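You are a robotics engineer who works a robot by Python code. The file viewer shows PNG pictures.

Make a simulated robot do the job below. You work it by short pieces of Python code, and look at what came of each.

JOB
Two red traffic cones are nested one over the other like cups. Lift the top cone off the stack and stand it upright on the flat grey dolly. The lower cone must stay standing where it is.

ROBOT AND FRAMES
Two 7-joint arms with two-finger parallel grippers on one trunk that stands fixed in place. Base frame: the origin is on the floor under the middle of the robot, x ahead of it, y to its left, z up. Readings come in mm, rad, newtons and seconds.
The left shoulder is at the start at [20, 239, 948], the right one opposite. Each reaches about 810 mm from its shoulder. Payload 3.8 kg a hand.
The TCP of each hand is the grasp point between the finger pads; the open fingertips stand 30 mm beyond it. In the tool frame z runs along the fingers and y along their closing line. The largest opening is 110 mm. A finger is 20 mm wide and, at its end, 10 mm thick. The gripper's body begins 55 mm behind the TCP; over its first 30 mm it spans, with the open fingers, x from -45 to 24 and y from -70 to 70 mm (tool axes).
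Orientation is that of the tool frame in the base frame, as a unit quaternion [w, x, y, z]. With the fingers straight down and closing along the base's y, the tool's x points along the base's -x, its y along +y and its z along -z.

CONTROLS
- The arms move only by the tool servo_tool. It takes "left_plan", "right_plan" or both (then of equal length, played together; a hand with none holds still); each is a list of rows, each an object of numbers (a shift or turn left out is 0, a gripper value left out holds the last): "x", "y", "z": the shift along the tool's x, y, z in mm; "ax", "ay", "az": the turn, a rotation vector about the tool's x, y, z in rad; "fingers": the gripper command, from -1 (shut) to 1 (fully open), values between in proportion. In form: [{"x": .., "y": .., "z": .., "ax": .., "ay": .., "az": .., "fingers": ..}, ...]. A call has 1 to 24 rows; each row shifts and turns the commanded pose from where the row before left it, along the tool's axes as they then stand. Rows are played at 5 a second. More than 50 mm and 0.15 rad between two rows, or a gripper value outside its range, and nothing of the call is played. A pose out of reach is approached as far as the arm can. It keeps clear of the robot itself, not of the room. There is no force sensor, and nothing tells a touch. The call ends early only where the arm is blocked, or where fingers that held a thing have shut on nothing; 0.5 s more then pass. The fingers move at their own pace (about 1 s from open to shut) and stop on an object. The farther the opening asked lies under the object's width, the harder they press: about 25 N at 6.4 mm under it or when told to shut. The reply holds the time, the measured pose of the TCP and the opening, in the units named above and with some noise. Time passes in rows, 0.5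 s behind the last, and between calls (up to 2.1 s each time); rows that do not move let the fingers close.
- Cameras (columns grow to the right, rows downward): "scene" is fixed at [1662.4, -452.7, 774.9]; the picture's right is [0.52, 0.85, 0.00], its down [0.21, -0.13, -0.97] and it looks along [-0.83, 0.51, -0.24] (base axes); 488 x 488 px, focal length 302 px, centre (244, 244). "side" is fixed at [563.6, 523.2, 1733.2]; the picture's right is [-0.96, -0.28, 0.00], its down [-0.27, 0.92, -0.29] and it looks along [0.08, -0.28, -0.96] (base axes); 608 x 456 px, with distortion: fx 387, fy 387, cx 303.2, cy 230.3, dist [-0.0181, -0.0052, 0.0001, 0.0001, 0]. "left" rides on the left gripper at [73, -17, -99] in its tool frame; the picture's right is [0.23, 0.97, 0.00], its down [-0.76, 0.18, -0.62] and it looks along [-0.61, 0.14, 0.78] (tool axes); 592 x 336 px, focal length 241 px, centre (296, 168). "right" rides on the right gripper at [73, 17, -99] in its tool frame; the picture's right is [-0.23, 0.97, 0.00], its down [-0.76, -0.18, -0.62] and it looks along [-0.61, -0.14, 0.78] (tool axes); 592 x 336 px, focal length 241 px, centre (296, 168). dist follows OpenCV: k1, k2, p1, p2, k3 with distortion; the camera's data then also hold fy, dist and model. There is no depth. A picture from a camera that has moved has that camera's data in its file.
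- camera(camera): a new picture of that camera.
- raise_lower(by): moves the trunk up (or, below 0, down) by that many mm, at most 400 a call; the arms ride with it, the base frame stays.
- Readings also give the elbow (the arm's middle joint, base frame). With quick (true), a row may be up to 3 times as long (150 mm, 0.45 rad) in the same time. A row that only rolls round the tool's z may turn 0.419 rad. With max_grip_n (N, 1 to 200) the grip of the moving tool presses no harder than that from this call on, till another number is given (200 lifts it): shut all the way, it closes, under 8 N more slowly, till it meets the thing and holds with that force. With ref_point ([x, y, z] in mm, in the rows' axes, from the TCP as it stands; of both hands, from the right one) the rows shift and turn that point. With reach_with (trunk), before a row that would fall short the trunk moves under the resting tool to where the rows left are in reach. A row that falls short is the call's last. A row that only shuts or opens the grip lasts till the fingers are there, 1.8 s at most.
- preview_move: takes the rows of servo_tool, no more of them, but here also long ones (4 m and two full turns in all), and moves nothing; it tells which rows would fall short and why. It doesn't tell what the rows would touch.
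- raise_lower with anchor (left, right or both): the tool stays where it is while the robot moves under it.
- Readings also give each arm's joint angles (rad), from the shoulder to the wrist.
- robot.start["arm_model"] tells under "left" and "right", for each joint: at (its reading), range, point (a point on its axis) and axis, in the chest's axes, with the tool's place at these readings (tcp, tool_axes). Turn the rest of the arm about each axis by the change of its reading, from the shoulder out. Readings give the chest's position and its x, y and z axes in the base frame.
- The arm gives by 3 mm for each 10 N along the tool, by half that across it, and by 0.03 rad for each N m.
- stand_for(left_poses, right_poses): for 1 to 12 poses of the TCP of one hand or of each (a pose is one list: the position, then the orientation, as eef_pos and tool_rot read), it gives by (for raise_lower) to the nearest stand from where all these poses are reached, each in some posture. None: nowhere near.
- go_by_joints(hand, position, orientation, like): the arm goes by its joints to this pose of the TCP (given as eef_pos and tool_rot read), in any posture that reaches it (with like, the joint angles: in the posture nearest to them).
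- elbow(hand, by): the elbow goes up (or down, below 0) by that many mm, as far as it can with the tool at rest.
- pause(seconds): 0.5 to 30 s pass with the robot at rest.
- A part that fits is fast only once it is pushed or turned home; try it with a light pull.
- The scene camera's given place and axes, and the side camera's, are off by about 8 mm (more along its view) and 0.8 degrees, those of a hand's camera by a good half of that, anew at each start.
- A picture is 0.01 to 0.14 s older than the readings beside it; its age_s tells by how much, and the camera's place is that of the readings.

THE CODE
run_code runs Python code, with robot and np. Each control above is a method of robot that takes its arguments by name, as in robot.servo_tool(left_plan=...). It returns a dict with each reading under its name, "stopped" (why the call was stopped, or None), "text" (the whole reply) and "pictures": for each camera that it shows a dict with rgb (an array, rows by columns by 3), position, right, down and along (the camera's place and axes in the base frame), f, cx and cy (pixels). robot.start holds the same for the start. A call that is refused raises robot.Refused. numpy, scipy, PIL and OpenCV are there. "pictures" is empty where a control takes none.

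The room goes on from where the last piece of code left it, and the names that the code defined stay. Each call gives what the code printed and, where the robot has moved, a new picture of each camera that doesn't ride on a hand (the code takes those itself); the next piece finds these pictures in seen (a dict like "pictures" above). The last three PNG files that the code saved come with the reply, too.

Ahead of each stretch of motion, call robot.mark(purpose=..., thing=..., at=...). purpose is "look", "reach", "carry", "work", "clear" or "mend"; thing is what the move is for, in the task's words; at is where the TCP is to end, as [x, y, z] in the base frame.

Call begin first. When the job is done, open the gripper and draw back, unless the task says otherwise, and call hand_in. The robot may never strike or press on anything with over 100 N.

Request:
begin()

```text
The code runs in /workdir/runs/start0.
clock: 0.0
left_eef_pos: [488.0, 322.6, 659.2]
left_tool_rot: [-0.001, 0.001, 1.0, 0.0]
left_width: 110.1
left_joint angles: [1.042, 0.864, -1.093, 1.552, 1.236, -1.621, 0.599]
left_elbow: [224.6, 467.1, 843.7]
right_eef_pos: [484.1, -56.5, 709.6]
right_tool_rot: [0.001, 0.001, 1.0, 0.0]
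right_width: 109.9
right_joint angles: [1.155, 0.262, -1.114, 1.471, -2.021, 1.843, -2.086]
right_elbow: [315.6, -296.5, 832.1]
trunk travel left (down, up): [-45.0, 525.0]
chest position: [0.3, 0.3, 947.1]
chest axes: [[1.0, 0.0, 0.0], [0.0, 1.0, 0.0], [0.0, 0.0, 1.0]]
at 0 s; pictures: scene, side
```

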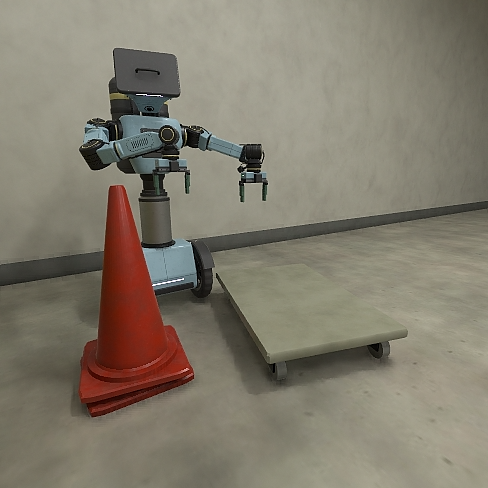

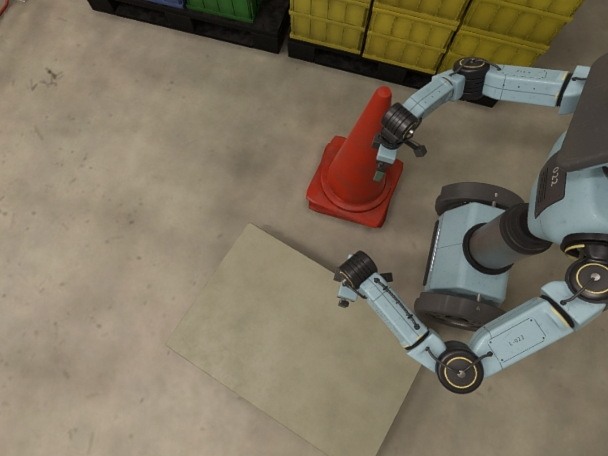

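```python
from PIL import Image
import json
s=robot.start
for k,v in s.items():
    if k!='pictures': print(k, v if k!='text' else '')
for n,p in s['pictures'].items():
    print(n,{k:v for k,v in p.items() if k!='rgb'})
def save(p,name,box=None,sc=2):
    im=Image.fromarray(p['rgb'])
    if box: im=im.crop(box)
    im=im.resize((im.width*sc,im.height*sc),Image.BICUBIC); im.save(name)
save(s['pictures']['scene'],'a.png',(50,160,250,430),4)
save(s['pictures']['side'],'b.png',(280,60,440,250),6)
```

```text
stopped None
text 
clock 0.0
left_eef_pos [488.0, 322.6, 659.2]
left_tool_rot [-0.001, 0.001, 1.0, 0.0]
left_width 110.1
left_joint angles [1.042, 0.864, -1.093, 1.552, 1.236, -1.621, 0.599]
left_elbow [224.6, 467.1, 843.7]
right_eef_pos [484.1, -56.5, 709.6]
right_tool_rot [0.001, 0.001, 1.0, 0.0]
right_width 109.9
right_joint angles [1.155, 0.262, -1.114, 1.471, -2.021, 1.843, -2.086]
right_elbow [315.6, -296.5, 832.1]
trunk travel left (down, up) [-45.0, 525.0]
chest position [0.3, 0.3, 947.1]
chest axes [[1.0, 0.0, 0.0], [0.0, 1.0, 0.0], [0.0, 0.0, 1.0]]
arm_model {'left': {'at': [1.04214, 0.86359, -1.0924, 1.55142, 1.23587, -1.62159, 0.59812], 'range': [[-1.15192, 2.96706], [-0.40143, 2.56563], [-2.56563, 2.56563], [0.03491, 2.51327], [-2.86234, 2.86234], [-2.00713, 2.00713], [-3.00197, 3.00197]], 'point': [[20.0, 169.8, 0.0], [20.0, 238.8, 0.0], [74.3, 312.3, -31.7], [225.0, 466.8, -104.0], [319.7, 436.1, -108.9], [486.8, 322.4, -98.6], [486.8, 322.4, -153.6]], 'axis': [[0.0, -1.0, 0.0], [0.5044, 0.0, 0.8635], [-0.561, -0.7601, 0.3278], [-0.1457, -0.2991, -0.943], [-0.8256, 0.5619, -0.0507], [-0.5627, -0.8267, 0.0006], [0.0004, 0.0005, 1.0]], 'slides': [False, False, False, False, False, False, False], 'tcp': [486.7, 322.3, -288.6], 'tool_axes': [[-1.0, -0.0005,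 0.0004], [-0.0005, 1.0, -0.0005], [-0.0004, -0.0005, -1.0]]}, 'right': {'at': [1.15523, 0.26128, -1.11317, 1.47149, -2.02144, 1.84359, -2.08654], 'range': [[-1.15192, 2.96706], [-0.40143, 2.56563], [-2.56563, 2.56563], [0.03491, 2.51327], [-2.86234, 2.86234], [-2.00713, 2.00713], [-3.00197, 3.00197]], 'point': [[20.0, -169.8, 0.0], [20.0, -238.8, 0.0], [105.5, -263.8, -37.7], [316.5, -296.5, -116.5], [386.7, -226.9, -103.2], [483.1, -57.6, -48.4], [483.1, -57.6, -103.4]], 'axis': [[0.0, -1.0, 0.0], [-0.4037, 0.0, -0.9149], [0.8838, -0.2584, -0.39], [0.2577, -0.4269, 0.8668], [0.4762, 0.8367, 0.2705], [-0.869, 0.4947, -0.0004], [0.0009, 0.0008, -1.0]], 'slides': [False, False, False, False, False, False, False], 'tcp': [483.3, -57.5, -238.4], 'tool_axes': [[-1.0, 0.0018, -0.0009], [0.0018, 1.0, 0.0008], [0.0009, 0.0008, -1.0]]}}
scene {'position': array([1662.4, -452.7,  774.9]), 'right': array([0.5227, 0.8525, 0.    ]), 'down': array([ 0.208 , -0.1275, -0.9698]), 'along': array([-0.8268,  0.5069, -0.244 ]), 'f': 302.4, 'cx': 244.0, 'cy': 244.0, 'age_s': 0.044}
right {'position': array([408.9, -41.7, 808.7]), 'right': array([0.2292, 0.9733, 0.0015]), 'down': array([ 0.7605, -0.18  ,  0.6238]), 'along': array([ 0.6075, -0.1419, -0.7816]), 'f': 241.4, 'cx': 296.0, 'cy': 168.0, 'age_s': 0.028}
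left {'position': array([413.1, 306.2, 758.2]), 'right': array([-2.289e-01,  9.734e-01,  6.000e-04]), 'down': array([0.7611, 0.1785, 0.6236]), 'along': array([ 0.6069,  0.1432, -0.7818]), 'f': 241.4, 'cx': 296.0, 'cy': 168.0, 'age_s': 0.024}
side {'position': array([ 563.6,  523.2, 1733.2]), 'right': array([-0.9596, -0.2812,  0.    ]), 'down': array([-0.2693,  0.9189, -0.2882]), 'along': array([ 0.0811, -0.2766, -0.9576]), 'f': 387.0, 'cx': 303.2, 'cy': 230.3, 'fy': 387.0, 'dist': array([-0.0181, -0.0052,  0.0001,  0.0001,  0.    ]), 'model': 'radial', 'age_s': 0.07}
at 0 s; pictures: a.png, b.png
```

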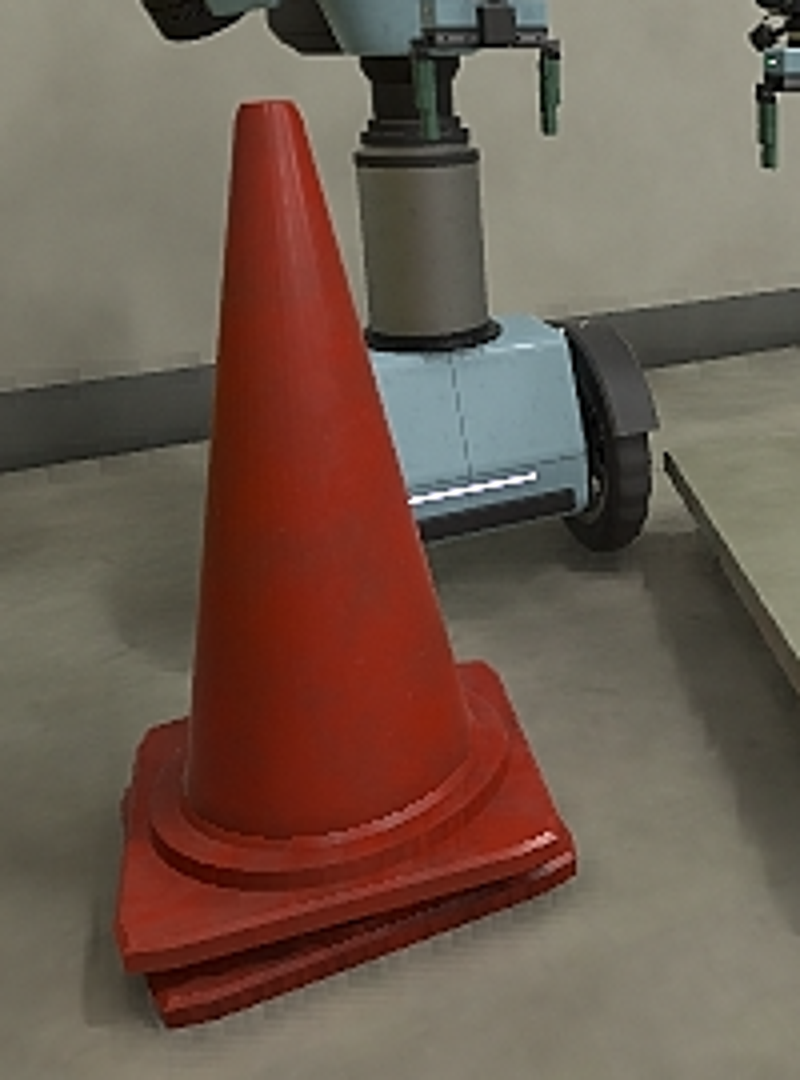

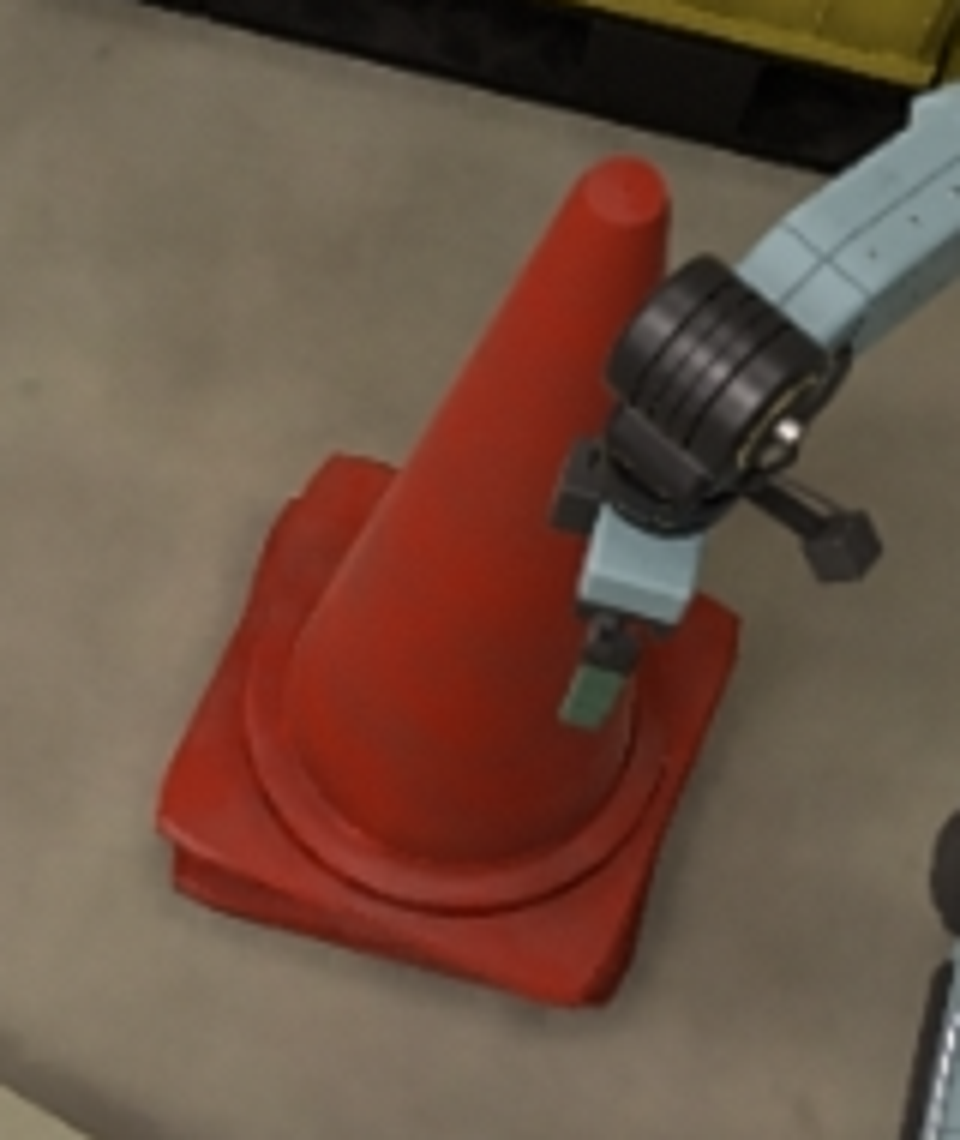

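```python
import cv2
def ray(p,u,v):
    if 'dist' in p:
        K=np.array([[p['f'],0,p['cx']],[0,p['fy'],p['cy']],[0,0,1]])
        x,y=cv2.undistortPoints(np.array([[[u,v]]],float),K,np.array(p['dist']))[0,0]
    else: x=(u-p['cx'])/p['f']; y=(v-p['cy'])/p['f']
    d=np.array(p['along'])+x*np.array(p['right'])+y*np.array(p['down'])
    return np.array(p['position']),d/np.linalg.norm(d)
def tri(*rs):
    A=np.zeros((3,3));b=np.zeros(3)
    for o,d in rs:
        M=np.eye(3)-np.outer(d,d);A+=M;b+=M@o
    X=np.linalg.solve(A,b)
    return X.round(1),[round(float(np.linalg.norm(np.cross(X-o,d))),1) for o,d in rs]
def onz(p,u,v,z):
    o,d=ray(p,u,v); return (o+d*(z-o[2])/d[2]).round(1)
def proj(p,X):
    r=np.array(X,float)-p['position']; z=r@p['along']; x=r@p['right']/z;y=r@p['down']/z
    if 'dist' in p:
        k=p['dist'];r2=x*x+y*y;s=1+k[0]*r2+k[1]*r2*r2; x*=s;y*=s
    return np.array([p['cx']+p['f']*x,p['cy']+p['f']*y])
P=s['pictures'];sc=P['scene'];sd=P['side']
print('tip',tri(ray(sc,50+266/4,160+102/4),ray(sd,280+625/6,60+190/6)))
for nm,a,b in [('front left(+x,+y) top',(565,835),(160,815)),('+x -y',(125,955),(330,458)),('-x,+y',(482,662),(600,990))]:
    print(nm,tri(ray(sc,50+a[0]/4,160+a[1]/4),ray(sd,280+b[0]/6,60+b[1]/6)))
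print('dolly',tri(ray(sc,268,355),ray(sd,250,224)),tri(ray(sc,408,330),ray(sd,167,345)))
for X in [s['left_eef_pos'],s['right_eef_pos']]: print(proj(sc,X),proj(sd,X))
save(P['right'],'a.png');save(P['left'],'b.png');save(sc,'c.png',(190,230,430,400),5)
```

```text
tip (array([ 535.3, -272.8,  715.3]), [1.8, 1.8])
front left(+x,+y) top (array([ 738.9, -118.8,   63.6]), [5.1, 5.1])
+x -y (array([ 690.9, -467.8,   55.5]), [1.9, 1.9])
-x,+y (array([380.1, -78.7,  56.1]), [5.2, 5.2])
dolly (array([923.7, 100.5, 148.2]), [2.6, 2.6]) (array([1079.9,  669.4,  149.6]), [0.2, 0.2])
[254.22702562 193.84268288] [349.47473464 282.53159145]
[173.37898301 185.02392496] [384.73650181 156.60858243]
at 0 s; pictures: a.png, b.png, c.png
```

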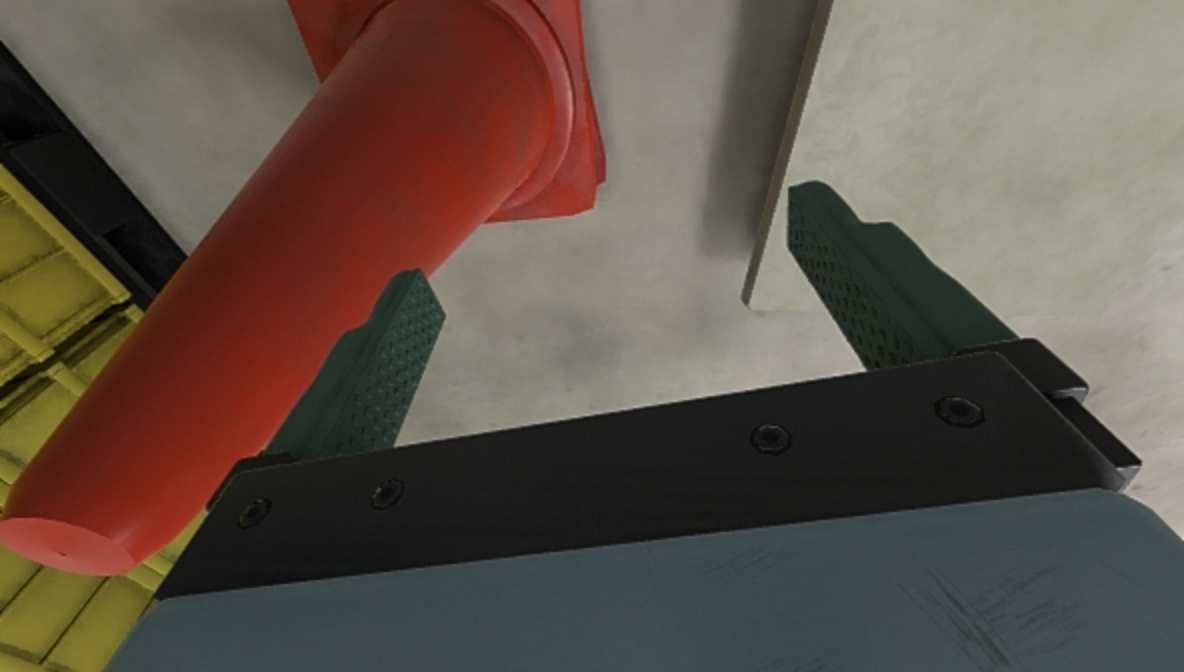

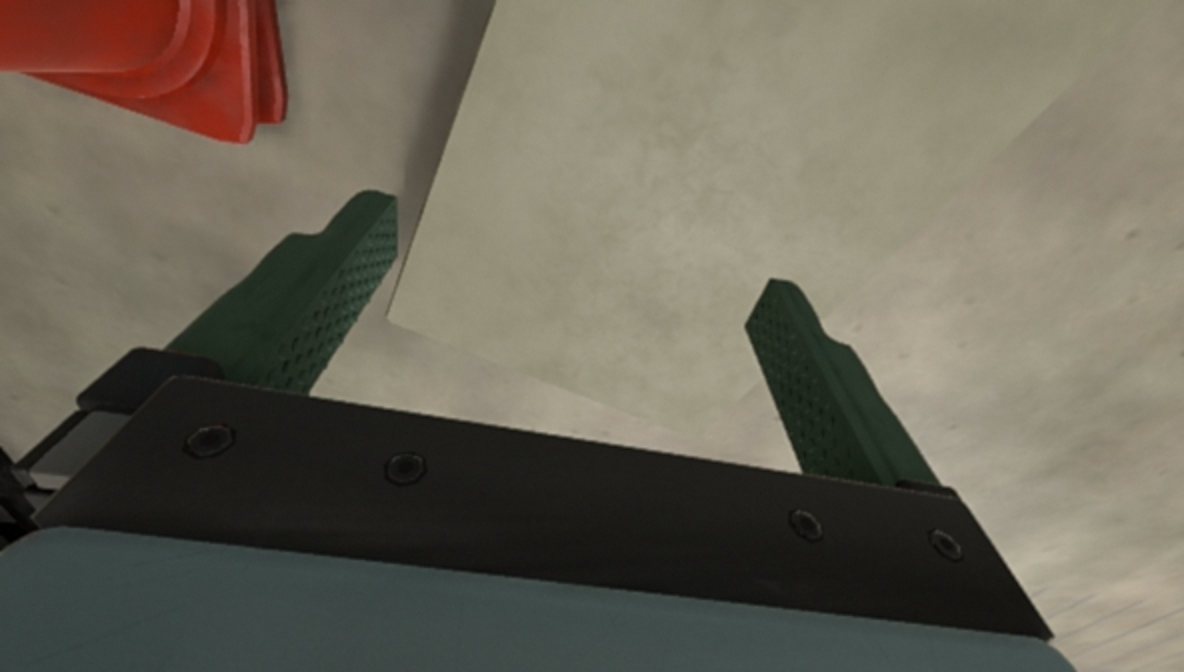

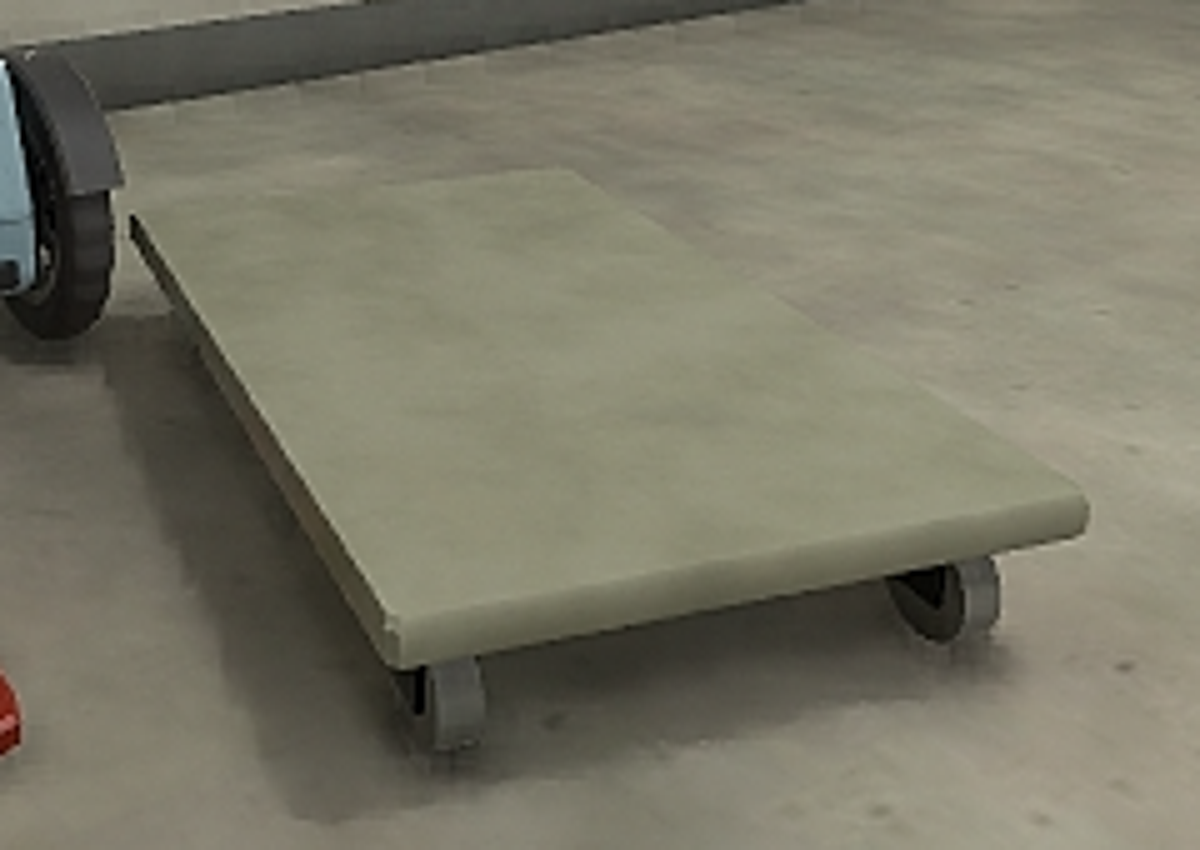

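```python
R_=P['right'];L_=P['left']
print('tip3',tri(ray(sc,50+266/4,160+102/4),ray(sd,280+625/6,60+190/6),ray(R_,31,276.5)))
print('tip sc+R',tri(ray(sc,50+266/4,160+102/4),ray(R_,31,276.5)))
print('dolly A',tri(ray(sc,190+392/5,230+620/5),ray(sd,250,224),ray(R_,374,153)))
print('dolly near',tri(ray(sc,190+132/5,230+213/5),ray(L_,195,159)))
print('dolly far', onz(sc,190+570/5,230+168/5,149), onz(sc,190+132/5,230+213/5,149),onz(L_,195,159,149))
print('side edge',onz(sd,421,368,149),onz(sd,378,455,149),onz(sd,335,274,149),onz(sd,335,455,149))
# profile from scene
im=sc['rgb'].astype(float); red=(im[...,0]-im[...,1])/(im[...,0]+im[...,1]+1)
C=np.array([535,-273.])
for v in list(range(186,230,3))+list(range(230,325,10)):
    xs=np.where(red[v,60:200]>0.25)[0]+60
    if len(xs)==0: continue
    out=[]
    for u in (xs[0],xs[-1]+1):
        o,d=ray(sc,u,v+.5); t=(C-o[:2])@d[:2]/(d[:2]@d[:2]); X=o+t*d
        n=np.array([d[1],-d[0]])/np.linalg.norm(d[:2]); out+= [(X[:2]-C)@n,X[2]]
    print(v,np.round(out,1),'dia',round(out[2]-out[0],1))
save(sd,'a.png',None,2);save(sc,'b.png',(60,30,300,310),4)
```

```text
tip3 (array([ 534.9, -273. ,  716.5]), [1.2, 2.8, 2.1])
tip sc+R (array([ 535. , -274.6,  717.2]), [0.8, 0.8])
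dolly A (array([921.3, 103.7, 149.8]), [2.5, 3.6, 3.3])
dolly near (array([689.9, 109.8, 383.7]), [79.3, 79.3])
dolly far [215.  909.4 149. ] [ 68.7 324.8 149. ] [923.2 101.4 149. ]
side edge [102.9 472.  149. ] [193.3 813.2 149. ] [518.5 209.7 149. ] [344.6 857.  149. ]
186 [-22.  713.5  22.4 712.5] dia 44.4
189 [-26.1 703.6  24.7 702.3] dia 50.8
192 [-27.1 693.5  27.1 691.9] dia 54.2
195 [-28.1 683.4  29.4 681.5] dia 57.5
198 [-32.3 673.4  31.7 671. ] dia 64.0
201 [-33.3 663.2  34.1 660.4] dia 67.4
204 [-34.3 653.   36.5 649.8] dia 70.8
207 [-35.4 642.7  35.6 639.3] dia 70.9
210 [-39.5 632.6  38.  628.5] dia 77.5
213 [-40.6 622.3  40.4 617.7] dia 81.0
216 [-41.6 611.9  42.8 606.9] dia 84.5
219 [-42.7 601.5  45.3 595.9] dia 88.0
222 [-46.9 591.3  47.7 584.9] dia 94.6
225 [-48.  580.8  46.8 574. ] dia 94.8
228 [-49.  570.3  49.3 562.9] dia 98.4
230 [-49.7 563.3  52.1 555.4] dia 101.9
240 [-56.5 528.2  59.4 517.7] dia 115.9
250 [-63.4 492.7  63.4 479.5] dia 126.8
260 [-67.1 456.5  70.9 440.3] dia 138.1
270 [-74.1 420.3  78.6 400.3] dia 152.8
280 [-81.2 383.7  86.5 359.5] dia 167.7
290 [-85.1 346.2  90.9 318.2] dia 176.0
300 [-92.4 308.9  99.1 275.8] dia 191.4
310 [-99.6 271.3 107.4 232.6] dia 207.1
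320 [-107.   233.3  116.   188.5] dia 223.0
at 0 s; pictures: a.png, b.png
```

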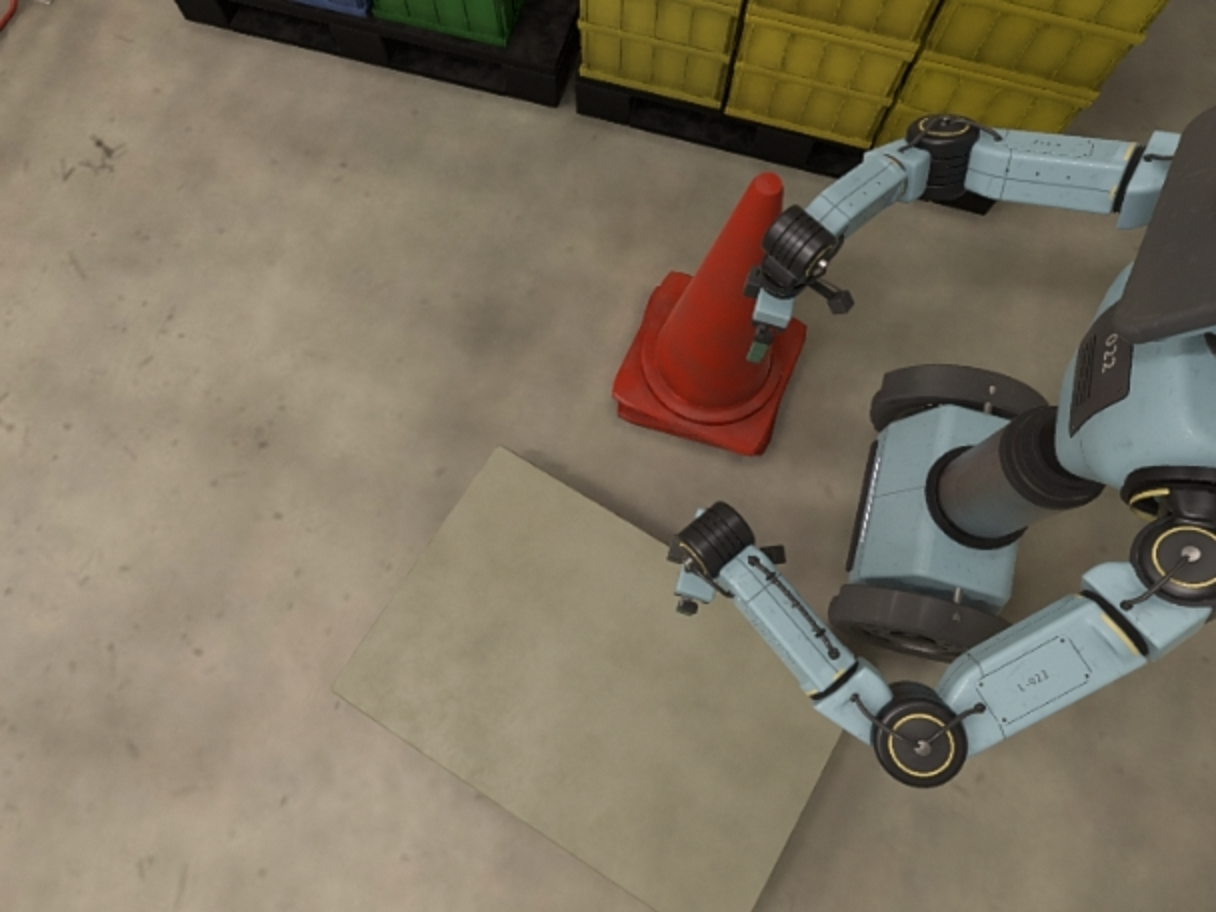

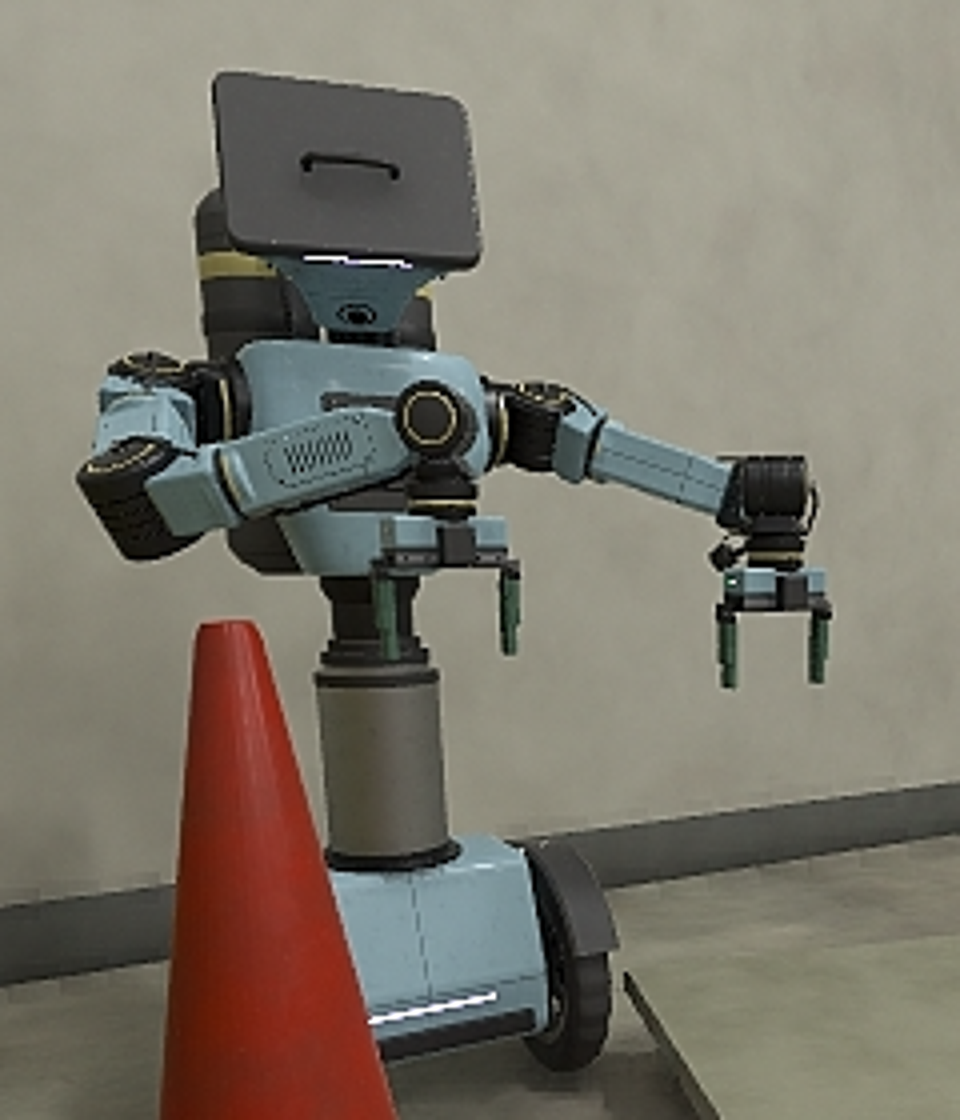

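```python
from scipy.spatial.transform import Rotation as Rot, Slerp
from scipy.optimize import least_squares, minimize
AM=s['arm_model']
def fk(h,q):
    m=AM[h];R=np.eye(3);t=np.zeros(3);pts=[]
    for i in range(7):
        p=np.array(m['point'][i]);a=np.array(m['axis'][i]);a=a/np.linalg.norm(a)
        pts.append(R@p+t)
        Ri=Rot.from_rotvec(a*(q[i]-m['at'][i])).as_matrix()
        t=R@(p-Ri@p)+t;R=R@Ri
    return R@np.array(m['tcp'])+t,R@np.array(m['tool_axes']).T,np.array(pts)
def ori(yaw,pitch):
    y,p=np.radians([yaw,pitch]);z=np.array([np.cos(y)*np.cos(p),np.sin(y)*np.cos(p),-np.sin(p)]);Y=np.array([-np.sin(y),np.cos(y),0])
    return np.column_stack([np.cross(Y,z),Y,z])
def q2R(q): return Rot.from_quat([q[1],q[2],q[3],q[0]]).as_matrix()
def R2q(R): q=Rot.from_matrix(R).as_quat();return [float(q[3]),float(q[0]),float(q[1]),float(q[2])]
def ik(h,pos,R,q0,cz=947.5):
    rg=np.array(AM[h]['range'])
    def f(q):
        p,RR,_=fk(h,q)
        return np.r_[p+[0,0,cz]-pos,300*Rot.from_matrix(RR@R.T).as_rotvec(),0.5*(q-q0),20*np.maximum(0,rg[:,0]+.25-q),20*np.maximum(0,q-rg[:,1]+.25)]
    r=least_squares(f,np.clip(q0,rg[:,0]+.01,rg[:,1]-.01),bounds=(rg[:,0],rg[:,1]))
    return r.x,np.linalg.norm(r.fun[:6])
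print('pallet',onz(sd,290,57,0),onz(sd,492,106,0))
q0=np.array(AM['left']['at'])
for yaw in(-45,-55,-65,-75):
  for pitch in (0,15,30):
    for z in (660,960,1110):
        q,e=ik('left',np.array([535,-273,z]),ori(yaw,pitch),q0)
        print(yaw,pitch,z,q.round(2),round(e,1),(fk('left',q)[2][3]+[0,0,947]).round())
```

```text
pallet [1055.6 -900.4    0. ] [ -44.2 -904.3   -0. ]
-45 0 660 [ 0.93 -0.37 -1.59  0.63 -1.34 -0.46  2.42] 0.7 [253.  96. 773.]
-45 0 960 [ 1.56 -0.18 -1.51  1.26  0.04 -0.65  1.48] 0.0 [332. 152. 945.]
-45 0 1110 [ 1.95 -0.21 -1.54  1.1   0.55 -0.57  1.34] 0.1 [ 306.  141. 1063.]
-45 15 660 [ 1.01 -0.31 -1.56  0.82 -0.37 -0.39  1.52] 0.3 [273. 113. 789.]
-45 15 960 [ 1.71 -0.2  -1.54  1.2   0.61 -0.69  1.15] 0.1 [327. 145. 990.]
-45 15 1110 [ 2.06 -0.28 -1.56  0.92  1.23 -0.64  0.81] 0.2 [ 286.  123. 1091.]
-45 30 660 [ 1.12 -0.34 -1.57  0.81  0.38 -0.51  0.91] 0.4 [285. 103. 819.]
-45 30 960 [ 1.83 -0.28 -1.56  1.01  1.16 -0.78  0.77] 0.2 [ 312.  121. 1024.]
-45 30 1110 [ 2.14 -0.4  -1.57  0.61  1.73 -0.85  0.38] 7.6 [ 260.   86. 1101.]
-55 0 660 [ 0.95 -0.34 -1.56  0.58  1.2   0.36 -0.15] 0.7 [259. 102. 777.]
-55 0 960 [ 1.4  -0.16 -1.3   1.23  0.24 -0.43  1.02] 0.0 [331. 160. 902.]
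-55 0 1110 [ 1.89 -0.17 -1.48  1.07  0.76 -0.37  1.05] 0.0 [ 315.  154. 1049.]
-55 15 660 [ 1.02 -0.28 -1.51  0.78 -0.24 -0.14  1.31] 0.3 [278. 122. 789.]
-55 15 960 [ 1.64 -0.16 -1.45  1.17  0.82 -0.54  0.8 ] 0.0 [332. 158. 972.]
-55 15 1110 [ 2.03 -0.24 -1.54  0.88  1.55 -0.52  0.43] 0.2 [ 293.  133. 1084.]
-55 30 660 [ 1.14 -0.31 -1.56  0.78  0.77 -0.36  0.47] 0.4 [291. 112. 822.]
-55 30 960 [ 1.81 -0.24 -1.55  0.98  1.39 -0.67  0.45] 0.2 [ 317.  132. 1020.]
-55 30 1110 [ 2.12 -0.4  -1.57  0.52  1.98 -0.84  0.05] 5.8 [ 264.   86. 1095.]
-65 0 660 [ 0.99 -0.4  -1.58  0.38  0.53  0.48  0.56] 1.8 [259.  87. 790.]
-65 0 960 [ 1.36 -0.15 -1.21  1.16  0.88 -0.28  0.31] 0.0 [330. 162. 892.]
-65 0 1110 [ 1.86 -0.17 -1.44  0.98  1.53 -0.23  0.23] 0.0 [ 319.  156. 1039.]
-65 15 660 [ 1.1  -0.29 -1.65  0.66  0.07  0.12  1.13] 0.4 [287. 118. 809.]
-65 15 960 [ 1.57 -0.16 -1.35  1.09  1.25 -0.47  0.23] 0.0 [334. 160. 954.]
-65 15 1110 [ 2.   -0.24 -1.53  0.78  2.03 -0.51 -0.11] 0.2 [ 297.  132. 1076.]
-65 30 660 [ 1.16 -0.32 -1.56  0.67  1.51 -0.32 -0.34] 0.5 [292. 109. 828.]
-65 30 960 [ 1.79 -0.24 -1.54  0.9   1.73 -0.64  0.03] 0.2 [ 319.  134. 1015.]
-65 30 1110 [ 2.09 -0.4  -1.57  0.44  2.22 -0.87 -0.27] 10.3 [ 267.   86. 1089.]
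-75 0 660 [ 1.02 -0.4  -1.58  0.29  0.23  0.64  0.86] 14.9 [263.  86. 798.]
-75 0 960 [ 1.39 -0.16 -1.21  1.02  1.94 -0.3  -0.71] 0.0 [331. 160. 902.]
-75 0 1110 [ 1.84 -0.2  -1.42  0.82  2.52 -0.35 -0.78] 0.1 [ 318.  146. 1033.]
-75 15 660 [ 1.06 -0.39 -1.39  0.37  2.62 -0.49 -1.72] 1.8 [273.  88. 812.]
-75 15 960 [ 1.61 -0.17 -1.39  0.95  1.92 -0.46 -0.43] 0.0 [333. 156. 963.]
-75 15 1110 [ 1.98 -0.31 -1.53  0.56  2.49 -0.66 -0.63] 0.6 [ 293.  113. 1068.]
-75 30 660 [ 1.18 -0.4  -1.55  0.42  2.17 -0.49 -1.09] 1.6 [284.  86. 838.]
-75 30 960 [ 1.78 -0.27 -1.54  0.75  2.1  -0.71 -0.43] 0.3 [ 316.  124. 1011.]
-75 30 1110 [ 2.07 -0.4  -1.57  0.37  2.42 -0.95 -0.54] 20.3 [ 271.   86. 1083.]
at 0 s; pictures: none, as the robot has not moved
```

```python
def mkrows(p0,R0,poses,fing=None):
    rows=[];p=np.array(p0,float);R=R0
    for i,(pn,Rn) in enumerate(poses):
        d=R.T@(pn-p);a=Rot.from_matrix(R.T@Rn).as_rotvec()
        r=dict(zip(['x','y','z','ax','ay','az'],map(float,np.r_[d,a])))
        if fing is not None: r['fingers']=float(fing[i] if np.ndim(fing) else fing)
        rows.append(r);p=np.array(pn,float);R=Rn
    return rows
def ease(n,a=.3):
    t=(np.arange(n)+.5)/n;v=np.minimum(1,np.minimum(t,1-t)/a);v=np.sin(v*np.pi/2)**2;return np.cumsum(v)/v.sum()
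def bez(Ps,t):
    Ps=[np.array(p,float) for p in Ps]
    while len(Ps)>1: Ps=[a*(1-t)+b*t for a,b in zip(Ps,Ps[1:])]
    return Ps[0]
def sl(R0,R1,t): return R0@Rot.from_rotvec(t*Rot.from_matrix(R0.T@R1).as_rotvec()).as_matrix()
def mx(rows): return max(np.linalg.norm([r['x'],r['y'],r['z']]) for r in rows),max(np.linalg.norm([r['ax'],r['ay'],r['az']]) for r in rows)
Rg=ori(-48,20);G=np.array([535,-273.5,662])-3*Rg[:,2];pre=G-95*Rg[:,2]
pl,Rl=np.array(s['left_eef_pos']),q2R(s['left_tool_rot']);pr,Rr=np.array(s['right_eef_pos']),q2R(s['right_tool_rot'])
n=22
tl=ease(n,.3);tr=np.r_[ease(15,.3),np.ones(n-15)]
Lp=[(bez([pl,[530,200,670],pre-130*Rg[:,2]+[45,10,-25],pre],t),sl(Rl,Rg,t)) for t in tl]
Rp=[(bez([pr,[330,-190,705],[290,-440,690]],t),sl(Rr,ori(-35,90),t)) for t in tr]
lrows=mkrows(pl,Rl,Lp);rrows=mkrows(pr,Rr,Rp);print(mx(lrows),mx(rrows))
ql=np.array(AM['left']['at']);qr=np.array(AM['right']['at'])
def chain(h,q):
    p,R,pts=fk(h,q);k=[pts[1],pts[3],pts[5],p+30*R[:,2]]
    return np.vstack([np.linspace(a,b,12) for a,b in zip(k,k[1:])])
for (a,Ra),(b,Rb) in zip(Lp,Rp):
    ql,e=ik('left',a,Ra,ql);qr,e2=ik('right',b,Rb,qr)
    A,B=chain('left',ql),chain('right',qr)
    print(a.round(),ql.round(2),round(e,1),'|',b.round(),qr.round(2),round(e2,1),'gap',np.linalg.norm(A[:,None]-B[None],axis=2).min().round(),'cone',np.linalg.norm(b[:2]-C).round(),fk('right',qr)[2][3].round())
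print(robot.preview_move(left_plan=lrows,right_plan=rrows)['text'])
ext=mkrows(pre,Rg,[(G,Rg),(G+[0,0,420],Rg)])
print(robot.preview_move(left_plan=lrows+ext,right_plan=rrows+[{'x':0},{'x':0}])['text'])
```

```text
(np.float64(41.079283915092226), np.float64(0.09421764566802855)) (np.float64(44.65356070973032), np.float64(0.057987468718100496))
[488. 322. 659.] [ 1.05  0.86 -1.09  1.54  1.24 -1.62  0.59] 0.0 | [483. -57. 710.] [ 1.24  0.29 -1.24  1.47 -1.92  1.76 -2.05] 0.0 gap 380.0 cone 222.0 [ 323. -306.  -94.]
[489. 319. 659.] [ 1.04  0.86 -1.09  1.55  1.23 -1.62  0.59] 0.0 | [476. -64. 709.] [ 1.24  0.32 -1.25  1.52 -1.9   1.76 -2.01] 0.0 gap 383.0 cone 217.0 [ 320. -315.  -94.]
[491. 311. 660.] [ 1.04  0.85 -1.09  1.57  1.22 -1.6   0.6 ] 0.0 | [459. -79. 709.] [ 1.23  0.39 -1.26  1.63 -1.88  1.76 -1.94] 0.0 gap 392.0 cone 208.0 [ 314. -336.  -95.]
[495. 297. 662.] [ 1.03  0.84 -1.09  1.6   1.21 -1.56  0.6 ] 0.0 | [ 436. -104.  708.] [ 1.21  0.49 -1.26  1.77 -1.86  1.76 -1.84] 0.0 gap 405.0 cone 196.0 [ 301. -367.  -97.]
[498. 274. 664.] [ 1.02  0.83 -1.08  1.64  1.18 -1.52  0.62] 0.0 | [ 411. -134.  706.] [ 1.18  0.61 -1.25  1.91 -1.85  1.76 -1.76] 0.0 gap 417.0 cone 186.0 [ 283. -400.  -98.]
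[499. 243. 668.] [ 1.01  0.8  -1.08  1.7   1.14 -1.47  0.65] 0.0 | [ 389. -167.  705.] [ 1.14  0.73 -1.23  2.03 -1.84  1.75 -1.7 ] 0.0 gap 425.0 cone 181.0 [ 260. -433.  -98.]
[499. 208. 672.] [ 1.    0.77 -1.09  1.77  1.08 -1.42  0.69] 0.0 | [ 368. -201.  703.] [ 1.11  0.86 -1.21  2.13 -1.82  1.73 -1.67] 0.0 gap 429.0 cone 182.0 [ 232. -465.  -94.]
[496. 171. 676.] [ 0.99  0.73 -1.1   1.82  1.01 -1.38  0.74] 0.0 | [ 350. -238.  701.] [ 1.07  1.   -1.19  2.2  -1.81  1.69 -1.67] 0.0 gap 432.0 cone 189.0 [ 199. -495.  -84.]
[492. 131. 680.] [ 0.98  0.67 -1.11  1.87  0.93 -1.35  0.78] 0.0 | [ 333. -276.  699.] [ 1.04  1.15 -1.17  2.25 -1.79  1.63 -1.69] 0.0 gap 436.0 cone 202.0 [ 162. -521.  -70.]
[488.  91. 685.] [ 0.97  0.61 -1.13  1.9   0.84 -1.31  0.82] 0.0 | [ 319. -317.  697.] [ 1.01  1.3  -1.17  2.28 -1.77  1.56 -1.74] 0.0 gap 439.0 cone 221.0 [ 122. -542.  -50.]
[483.  51. 689.] [ 0.96  0.53 -1.16  1.91  0.74 -1.28  0.85] 0.0 | [ 307. -360.  695.] [ 0.98  1.44 -1.17  2.27 -1.75  1.47 -1.82] 0.0 gap 443.0 cone 244.0 [  83. -555.  -28.]
[477.  10. 692.] [ 0.95  0.46 -1.19  1.91  0.64 -1.25  0.87] 0.0 | [ 297. -400.  692.] [ 0.96  1.56 -1.19  2.23 -1.72  1.4  -1.9 ] 0.0 gap 444.0 cone 269.0 [  52. -561.   -9.]
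[473. -29. 696.] [ 0.94  0.38 -1.22  1.89  0.54 -1.21  0.89] 0.0 | [ 292. -427.  691.] [ 0.95  1.62 -1.21  2.19 -1.69  1.35 -1.96] 0.0 gap 432.0 cone 287.0 [  35. -562.    3.]
[469. -67. 698.] [ 0.93  0.3  -1.25  1.86  0.44 -1.15  0.89] 0.0 | [ 290. -439.  690.] [ 0.95  1.65 -1.21  2.17 -1.68  1.33 -1.99] 0.0 gap 407.0 cone 296.0 [  28. -562.    7.]
[ 466. -103.  700.] [ 0.91  0.23 -1.28  1.81  0.34 -1.09  0.89] 0.0 | [ 290. -440.  690.] [ 0.95  1.65 -1.21  2.17 -1.68  1.33 -1.99] 0.0 gap 376.0 cone 297.0 [  28. -562.    7.]
[ 465. -135.  700.] [ 0.9   0.16 -1.3   1.74  0.25 -1.    0.89] 0.0 | [ 290. -440.  690.] [ 0.95  1.65 -1.21  2.17 -1.68  1.33 -1.99] 0.0 gap 346.0 cone 297.0 [  28. -562.    7.]
[ 465. -163.  700.] [ 0.89  0.1  -1.32  1.67  0.17 -0.91  0.89] 0.0 | [ 290. -440.  690.] [ 0.95  1.65 -1.21  2.17 -1.68  1.33 -1.99] 0.0 gap 323.0 cone 297.0 [  28. -562.    7.]
[ 468. -183.  699.] [ 0.88  0.06 -1.33  1.6   0.11 -0.83  0.88] 0.0 | [ 290. -440.  690.] [ 0.95  1.65 -1.21  2.17 -1.68  1.33 -1.99] 0.0 gap 308.0 cone 297.0 [  28. -562.    7.]
[ 470. -196.  697.] [ 0.87  0.03 -1.34  1.55  0.07 -0.76  0.88] 0.0 | [ 290. -440.  690.] [ 0.95  1.65 -1.21  2.17 -1.68  1.33 -1.99] 0.0 gap 300.0 cone 297.0 [  28. -562.    7.]
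[ 472. -202.  696.] [ 0.87  0.02 -1.34  1.52  0.04 -0.72  0.88] 0.0 | [ 290. -440.  690.] [ 0.95  1.65 -1.21  2.17 -1.68  1.33 -1.99] 0.0 gap 296.0 cone 297.0 [  28. -562.    7.]
[ 473. -205.  696.] [ 0.87  0.01 -1.34  1.51  0.03 -0.7   0.88] 0.0 | [ 290. -440.  690.] [ 0.95  1.65 -1.21  2.17 -1.68  1.33 -1.99] 0.0 gap 295.0 cone 297.0 [  28. -562.    7.]
[ 473. -205.  696.] [ 0.87  0.01 -1.34  1.51  0.03 -0.7   0.88] 0.0 | [ 290. -440.  690.] [ 0.95  1.65 -1.21  2.17 -1.68  1.33 -1.99] 0.0 gap 294.0 cone 297.0 [  28. -562.    7.]
every row is in reach
every row is in reach
at 0 s; pictures: scene, side
```

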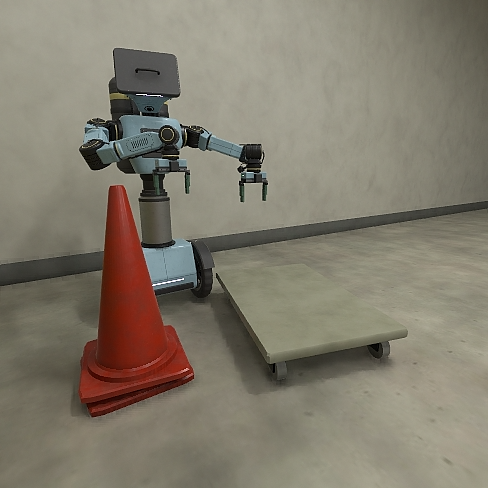

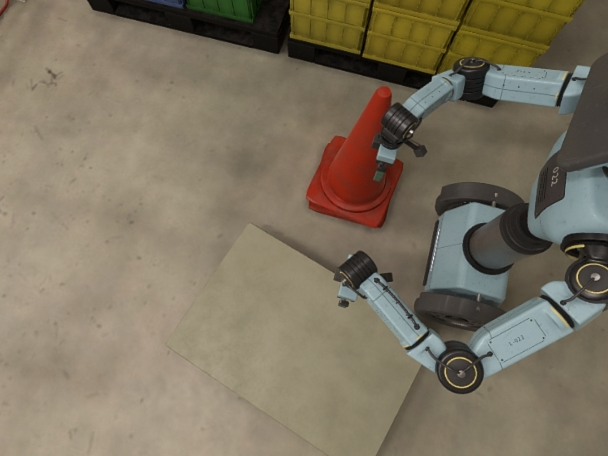

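```python
robot.mark(purpose="reach",thing="top cone",at=[float(v) for v in G])
r=robot.servo_tool(left_plan=lrows,right_plan=rrows);print(r['text'])
c1=robot.camera(camera='left')['pictures']['left']
from PIL import ImageDraw
def overlay(p,name,pts,sc_=2,box=None):
    im=Image.fromarray(p['rgb']);im=im.resize((im.width*sc_,im.height*sc_),Image.BICUBIC);d=ImageDraw.Draw(im)
    for X in pts:
        u,v=proj(p,X)*sc_;d.ellipse([u-2,v-2,u+2,v+2],fill=(0,255,255))
    if box: im=im.crop([b*sc_ for b in box])
    im.save(name)
overlay(c1,'a.png',[[535,-273.5,z] for z in range(300,720,20)])
```

```text
clock: 4.7
left_eef_pos: [472.9, -206.3, 695.6]
left_tool_rot: [0.526, 0.331, 0.748, -0.232]
left_width: 110.1
left_joint angles: [0.86, 0.01, -1.339, 1.504, 0.014, -0.7, 0.887]
left_elbow: [268.9, 213.7, 739.7]
right_eef_pos: [288.3, -441.5, 688.9]
right_tool_rot: [0.001, 0.299, 0.954, 0.0]
right_width: 109.9
right_joint angles: [0.878, 1.663, -1.155, 2.171, -1.681, 1.307, -1.998]
right_elbow: [24.1, -561.8, 960.9]
left joints allow a turn about the tool's z of: [5.585, -1.745]
right joints allow a turn about the tool's z of: [4.887, -0.873]
trunk travel left (down, up): [-45.0, 525.0]
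chest position: [0.3, 0.3, 947.1]
chest axes: [[1.0, 0.0, 0.0], [0.0, 1.0, 0.0], [0.0, 0.0, 1.0]]
at 5 s; pictures: scene, side, a.png
```

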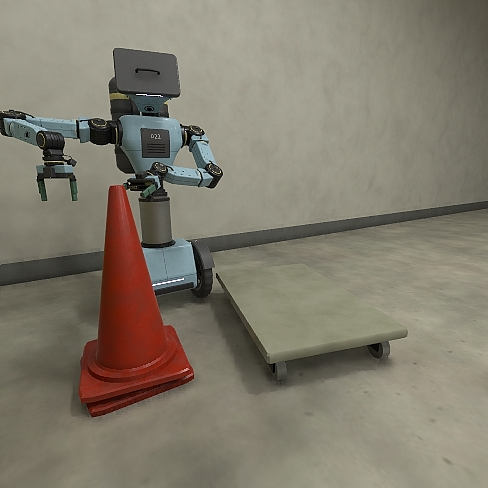

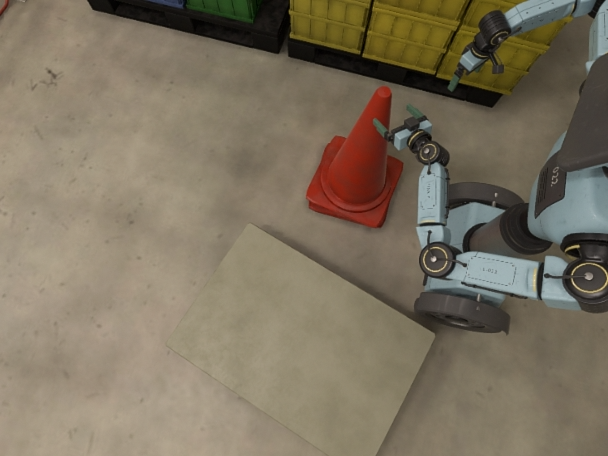

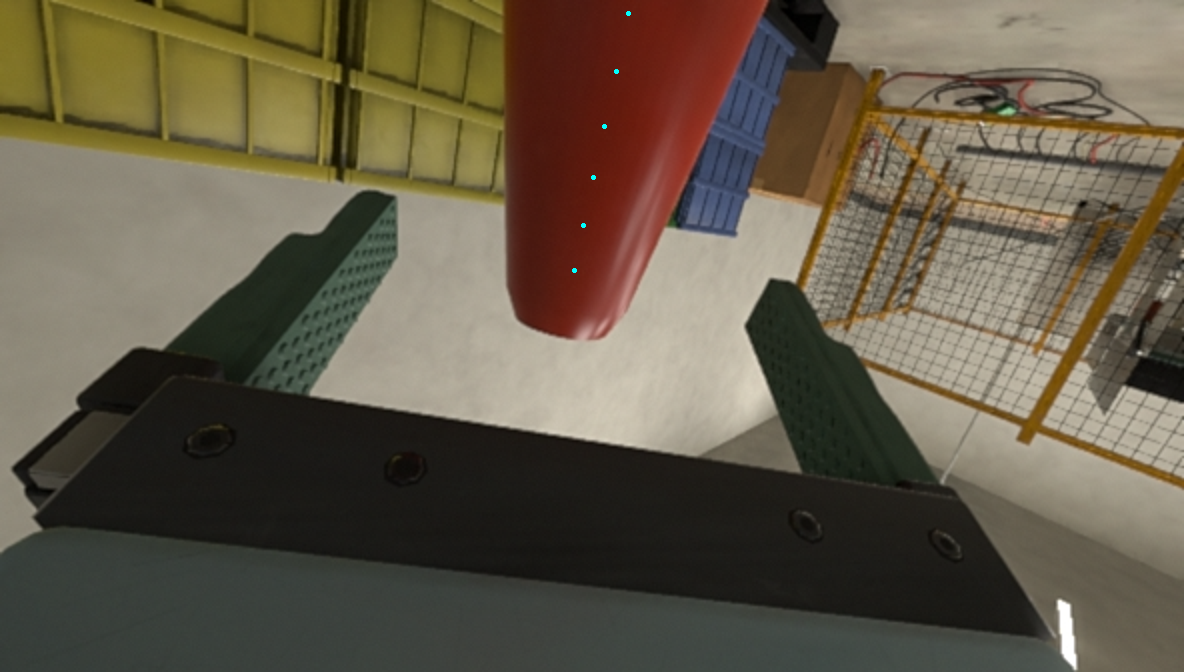

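```python
pm,Rm=np.array(r['left_eef_pos']),q2R(r['left_tool_rot'])
for t in ([10,-55,30],[-10,-55,30],[10,55,30],[-10,55,30]): print(t,proj(c1,pm+Rm@t)*2)
im=c1['rgb'].astype(float); red=(im[...,0]-im[...,1])/(im[...,0]+im[...,1]+1)
for v in range(5,150,20):
    xs=np.where(red[v,230:400]>0.25)[0]+230;out=[]
    for u in (xs[0],xs[-1]+1):
        o,d=ray(c1,u,v+.5); t=([535,-273.5]-o[:2])@d[:2]/(d[:2]@d[:2]); X=o+t*d
        nn=np.array([d[1],-d[0]])/np.linalg.norm(d[:2]); out+= [(X[:2]-[535,-273.5])@nn,X[2]]
    print(v,np.round(out,1))
sd1=seen['side'];print([onz(sd1,*p,149) for p in [(250,224),(167,345),(435,334)]], tri(ray(sd1,435,334),ray(sc,190+132/5,230+213/5)))
print(Rm.T@(G-pm), Rot.from_matrix(Rm.T@Rg).as_rotvec())
```

```text
[10, -55, 30] [406.25267305 196.459319  ]
[-10, -55, 30] [406.64592763 258.03423521]
[10, 55, 30] [769.76921451 274.29330846]
[-10, 55, 30] [742.90460343 324.17950922]
5 [ 44.2 611.1 -55.6 591.6]
25 [ 42.2 623.5 -45.3 605.1]
45 [ 39.4 636.4 -42.9 619. ]
65 [ 37.1 650.3 -40.3 633.7]
85 [ 34.  664.8 -38.4 649.2]
105 [ 31.5 680.3 -34.7 665.9]
125 [ 28.8 696.7 -30.8 683.7]
145 [ 25.2 714.  -22.5 703.7]
[array([925.1, 102.8, 149. ]), array([1080. ,  669.3,  149. ]), array([ 75. , 330.9, 149. ])] (array([ 72.5, 327.4, 148.6]), [4.1, 4.1])
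[ 0.612772    0.67318118 94.47000582] [0.00540781 0.00351456 0.0007446 ]
at 5 s; pictures: none, as the robot has not moved
```

```python
poses=[(pre+(G-pre)*t,Rg) for t in ease(6,.4)]
rows=mkrows(pre,Rg,poses)+[{'fingers':-1}]
r=robot.servo_tool(left_plan=rows);print(r['text'])
c2=robot.camera(camera='left')['pictures']['left'];save(c2,'a.png')
sc2=robot.camera(camera='scene')['pictures']['scene'];save(sc2,'b.png',(50,160,250,430),4)
sd2=robot.camera(camera='side')['pictures']['side'];save(sd2,'c.png',(280,60,440,250),6)
```

```text
clock: 7.3
left_eef_pos: [533.6, -271.4, 664.5]
left_tool_rot: [0.525, 0.332, 0.748, -0.233]
left_width: 72.3
left_joint angles: [0.93, -0.298, -1.321, 0.864, 0.028, -0.375, 0.862]
left_elbow: [264.8, 118.7, 773.7]
right_eef_pos: [288.2, -441.6, 688.9]
right_tool_rot: [0.001, 0.299, 0.954, 0.0]
right_width: 109.9
right_joint angles: [0.878, 1.663, -1.155, 2.171, -1.681, 1.307, -1.998]
right_elbow: [24.1, -561.8, 960.9]
left joints allow a turn about the tool's z of: [2.094, -0.175]
trunk travel left (down, up): [-45.0, 525.0]
chest position: [0.3, 0.3, 947.1]
chest axes: [[1.0, 0.0, 0.0], [0.0, 1.0, 0.0], [0.0, 0.0, 1.0]]
at 7 s; pictures: scene, side, a.png, b.png, c.png
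```

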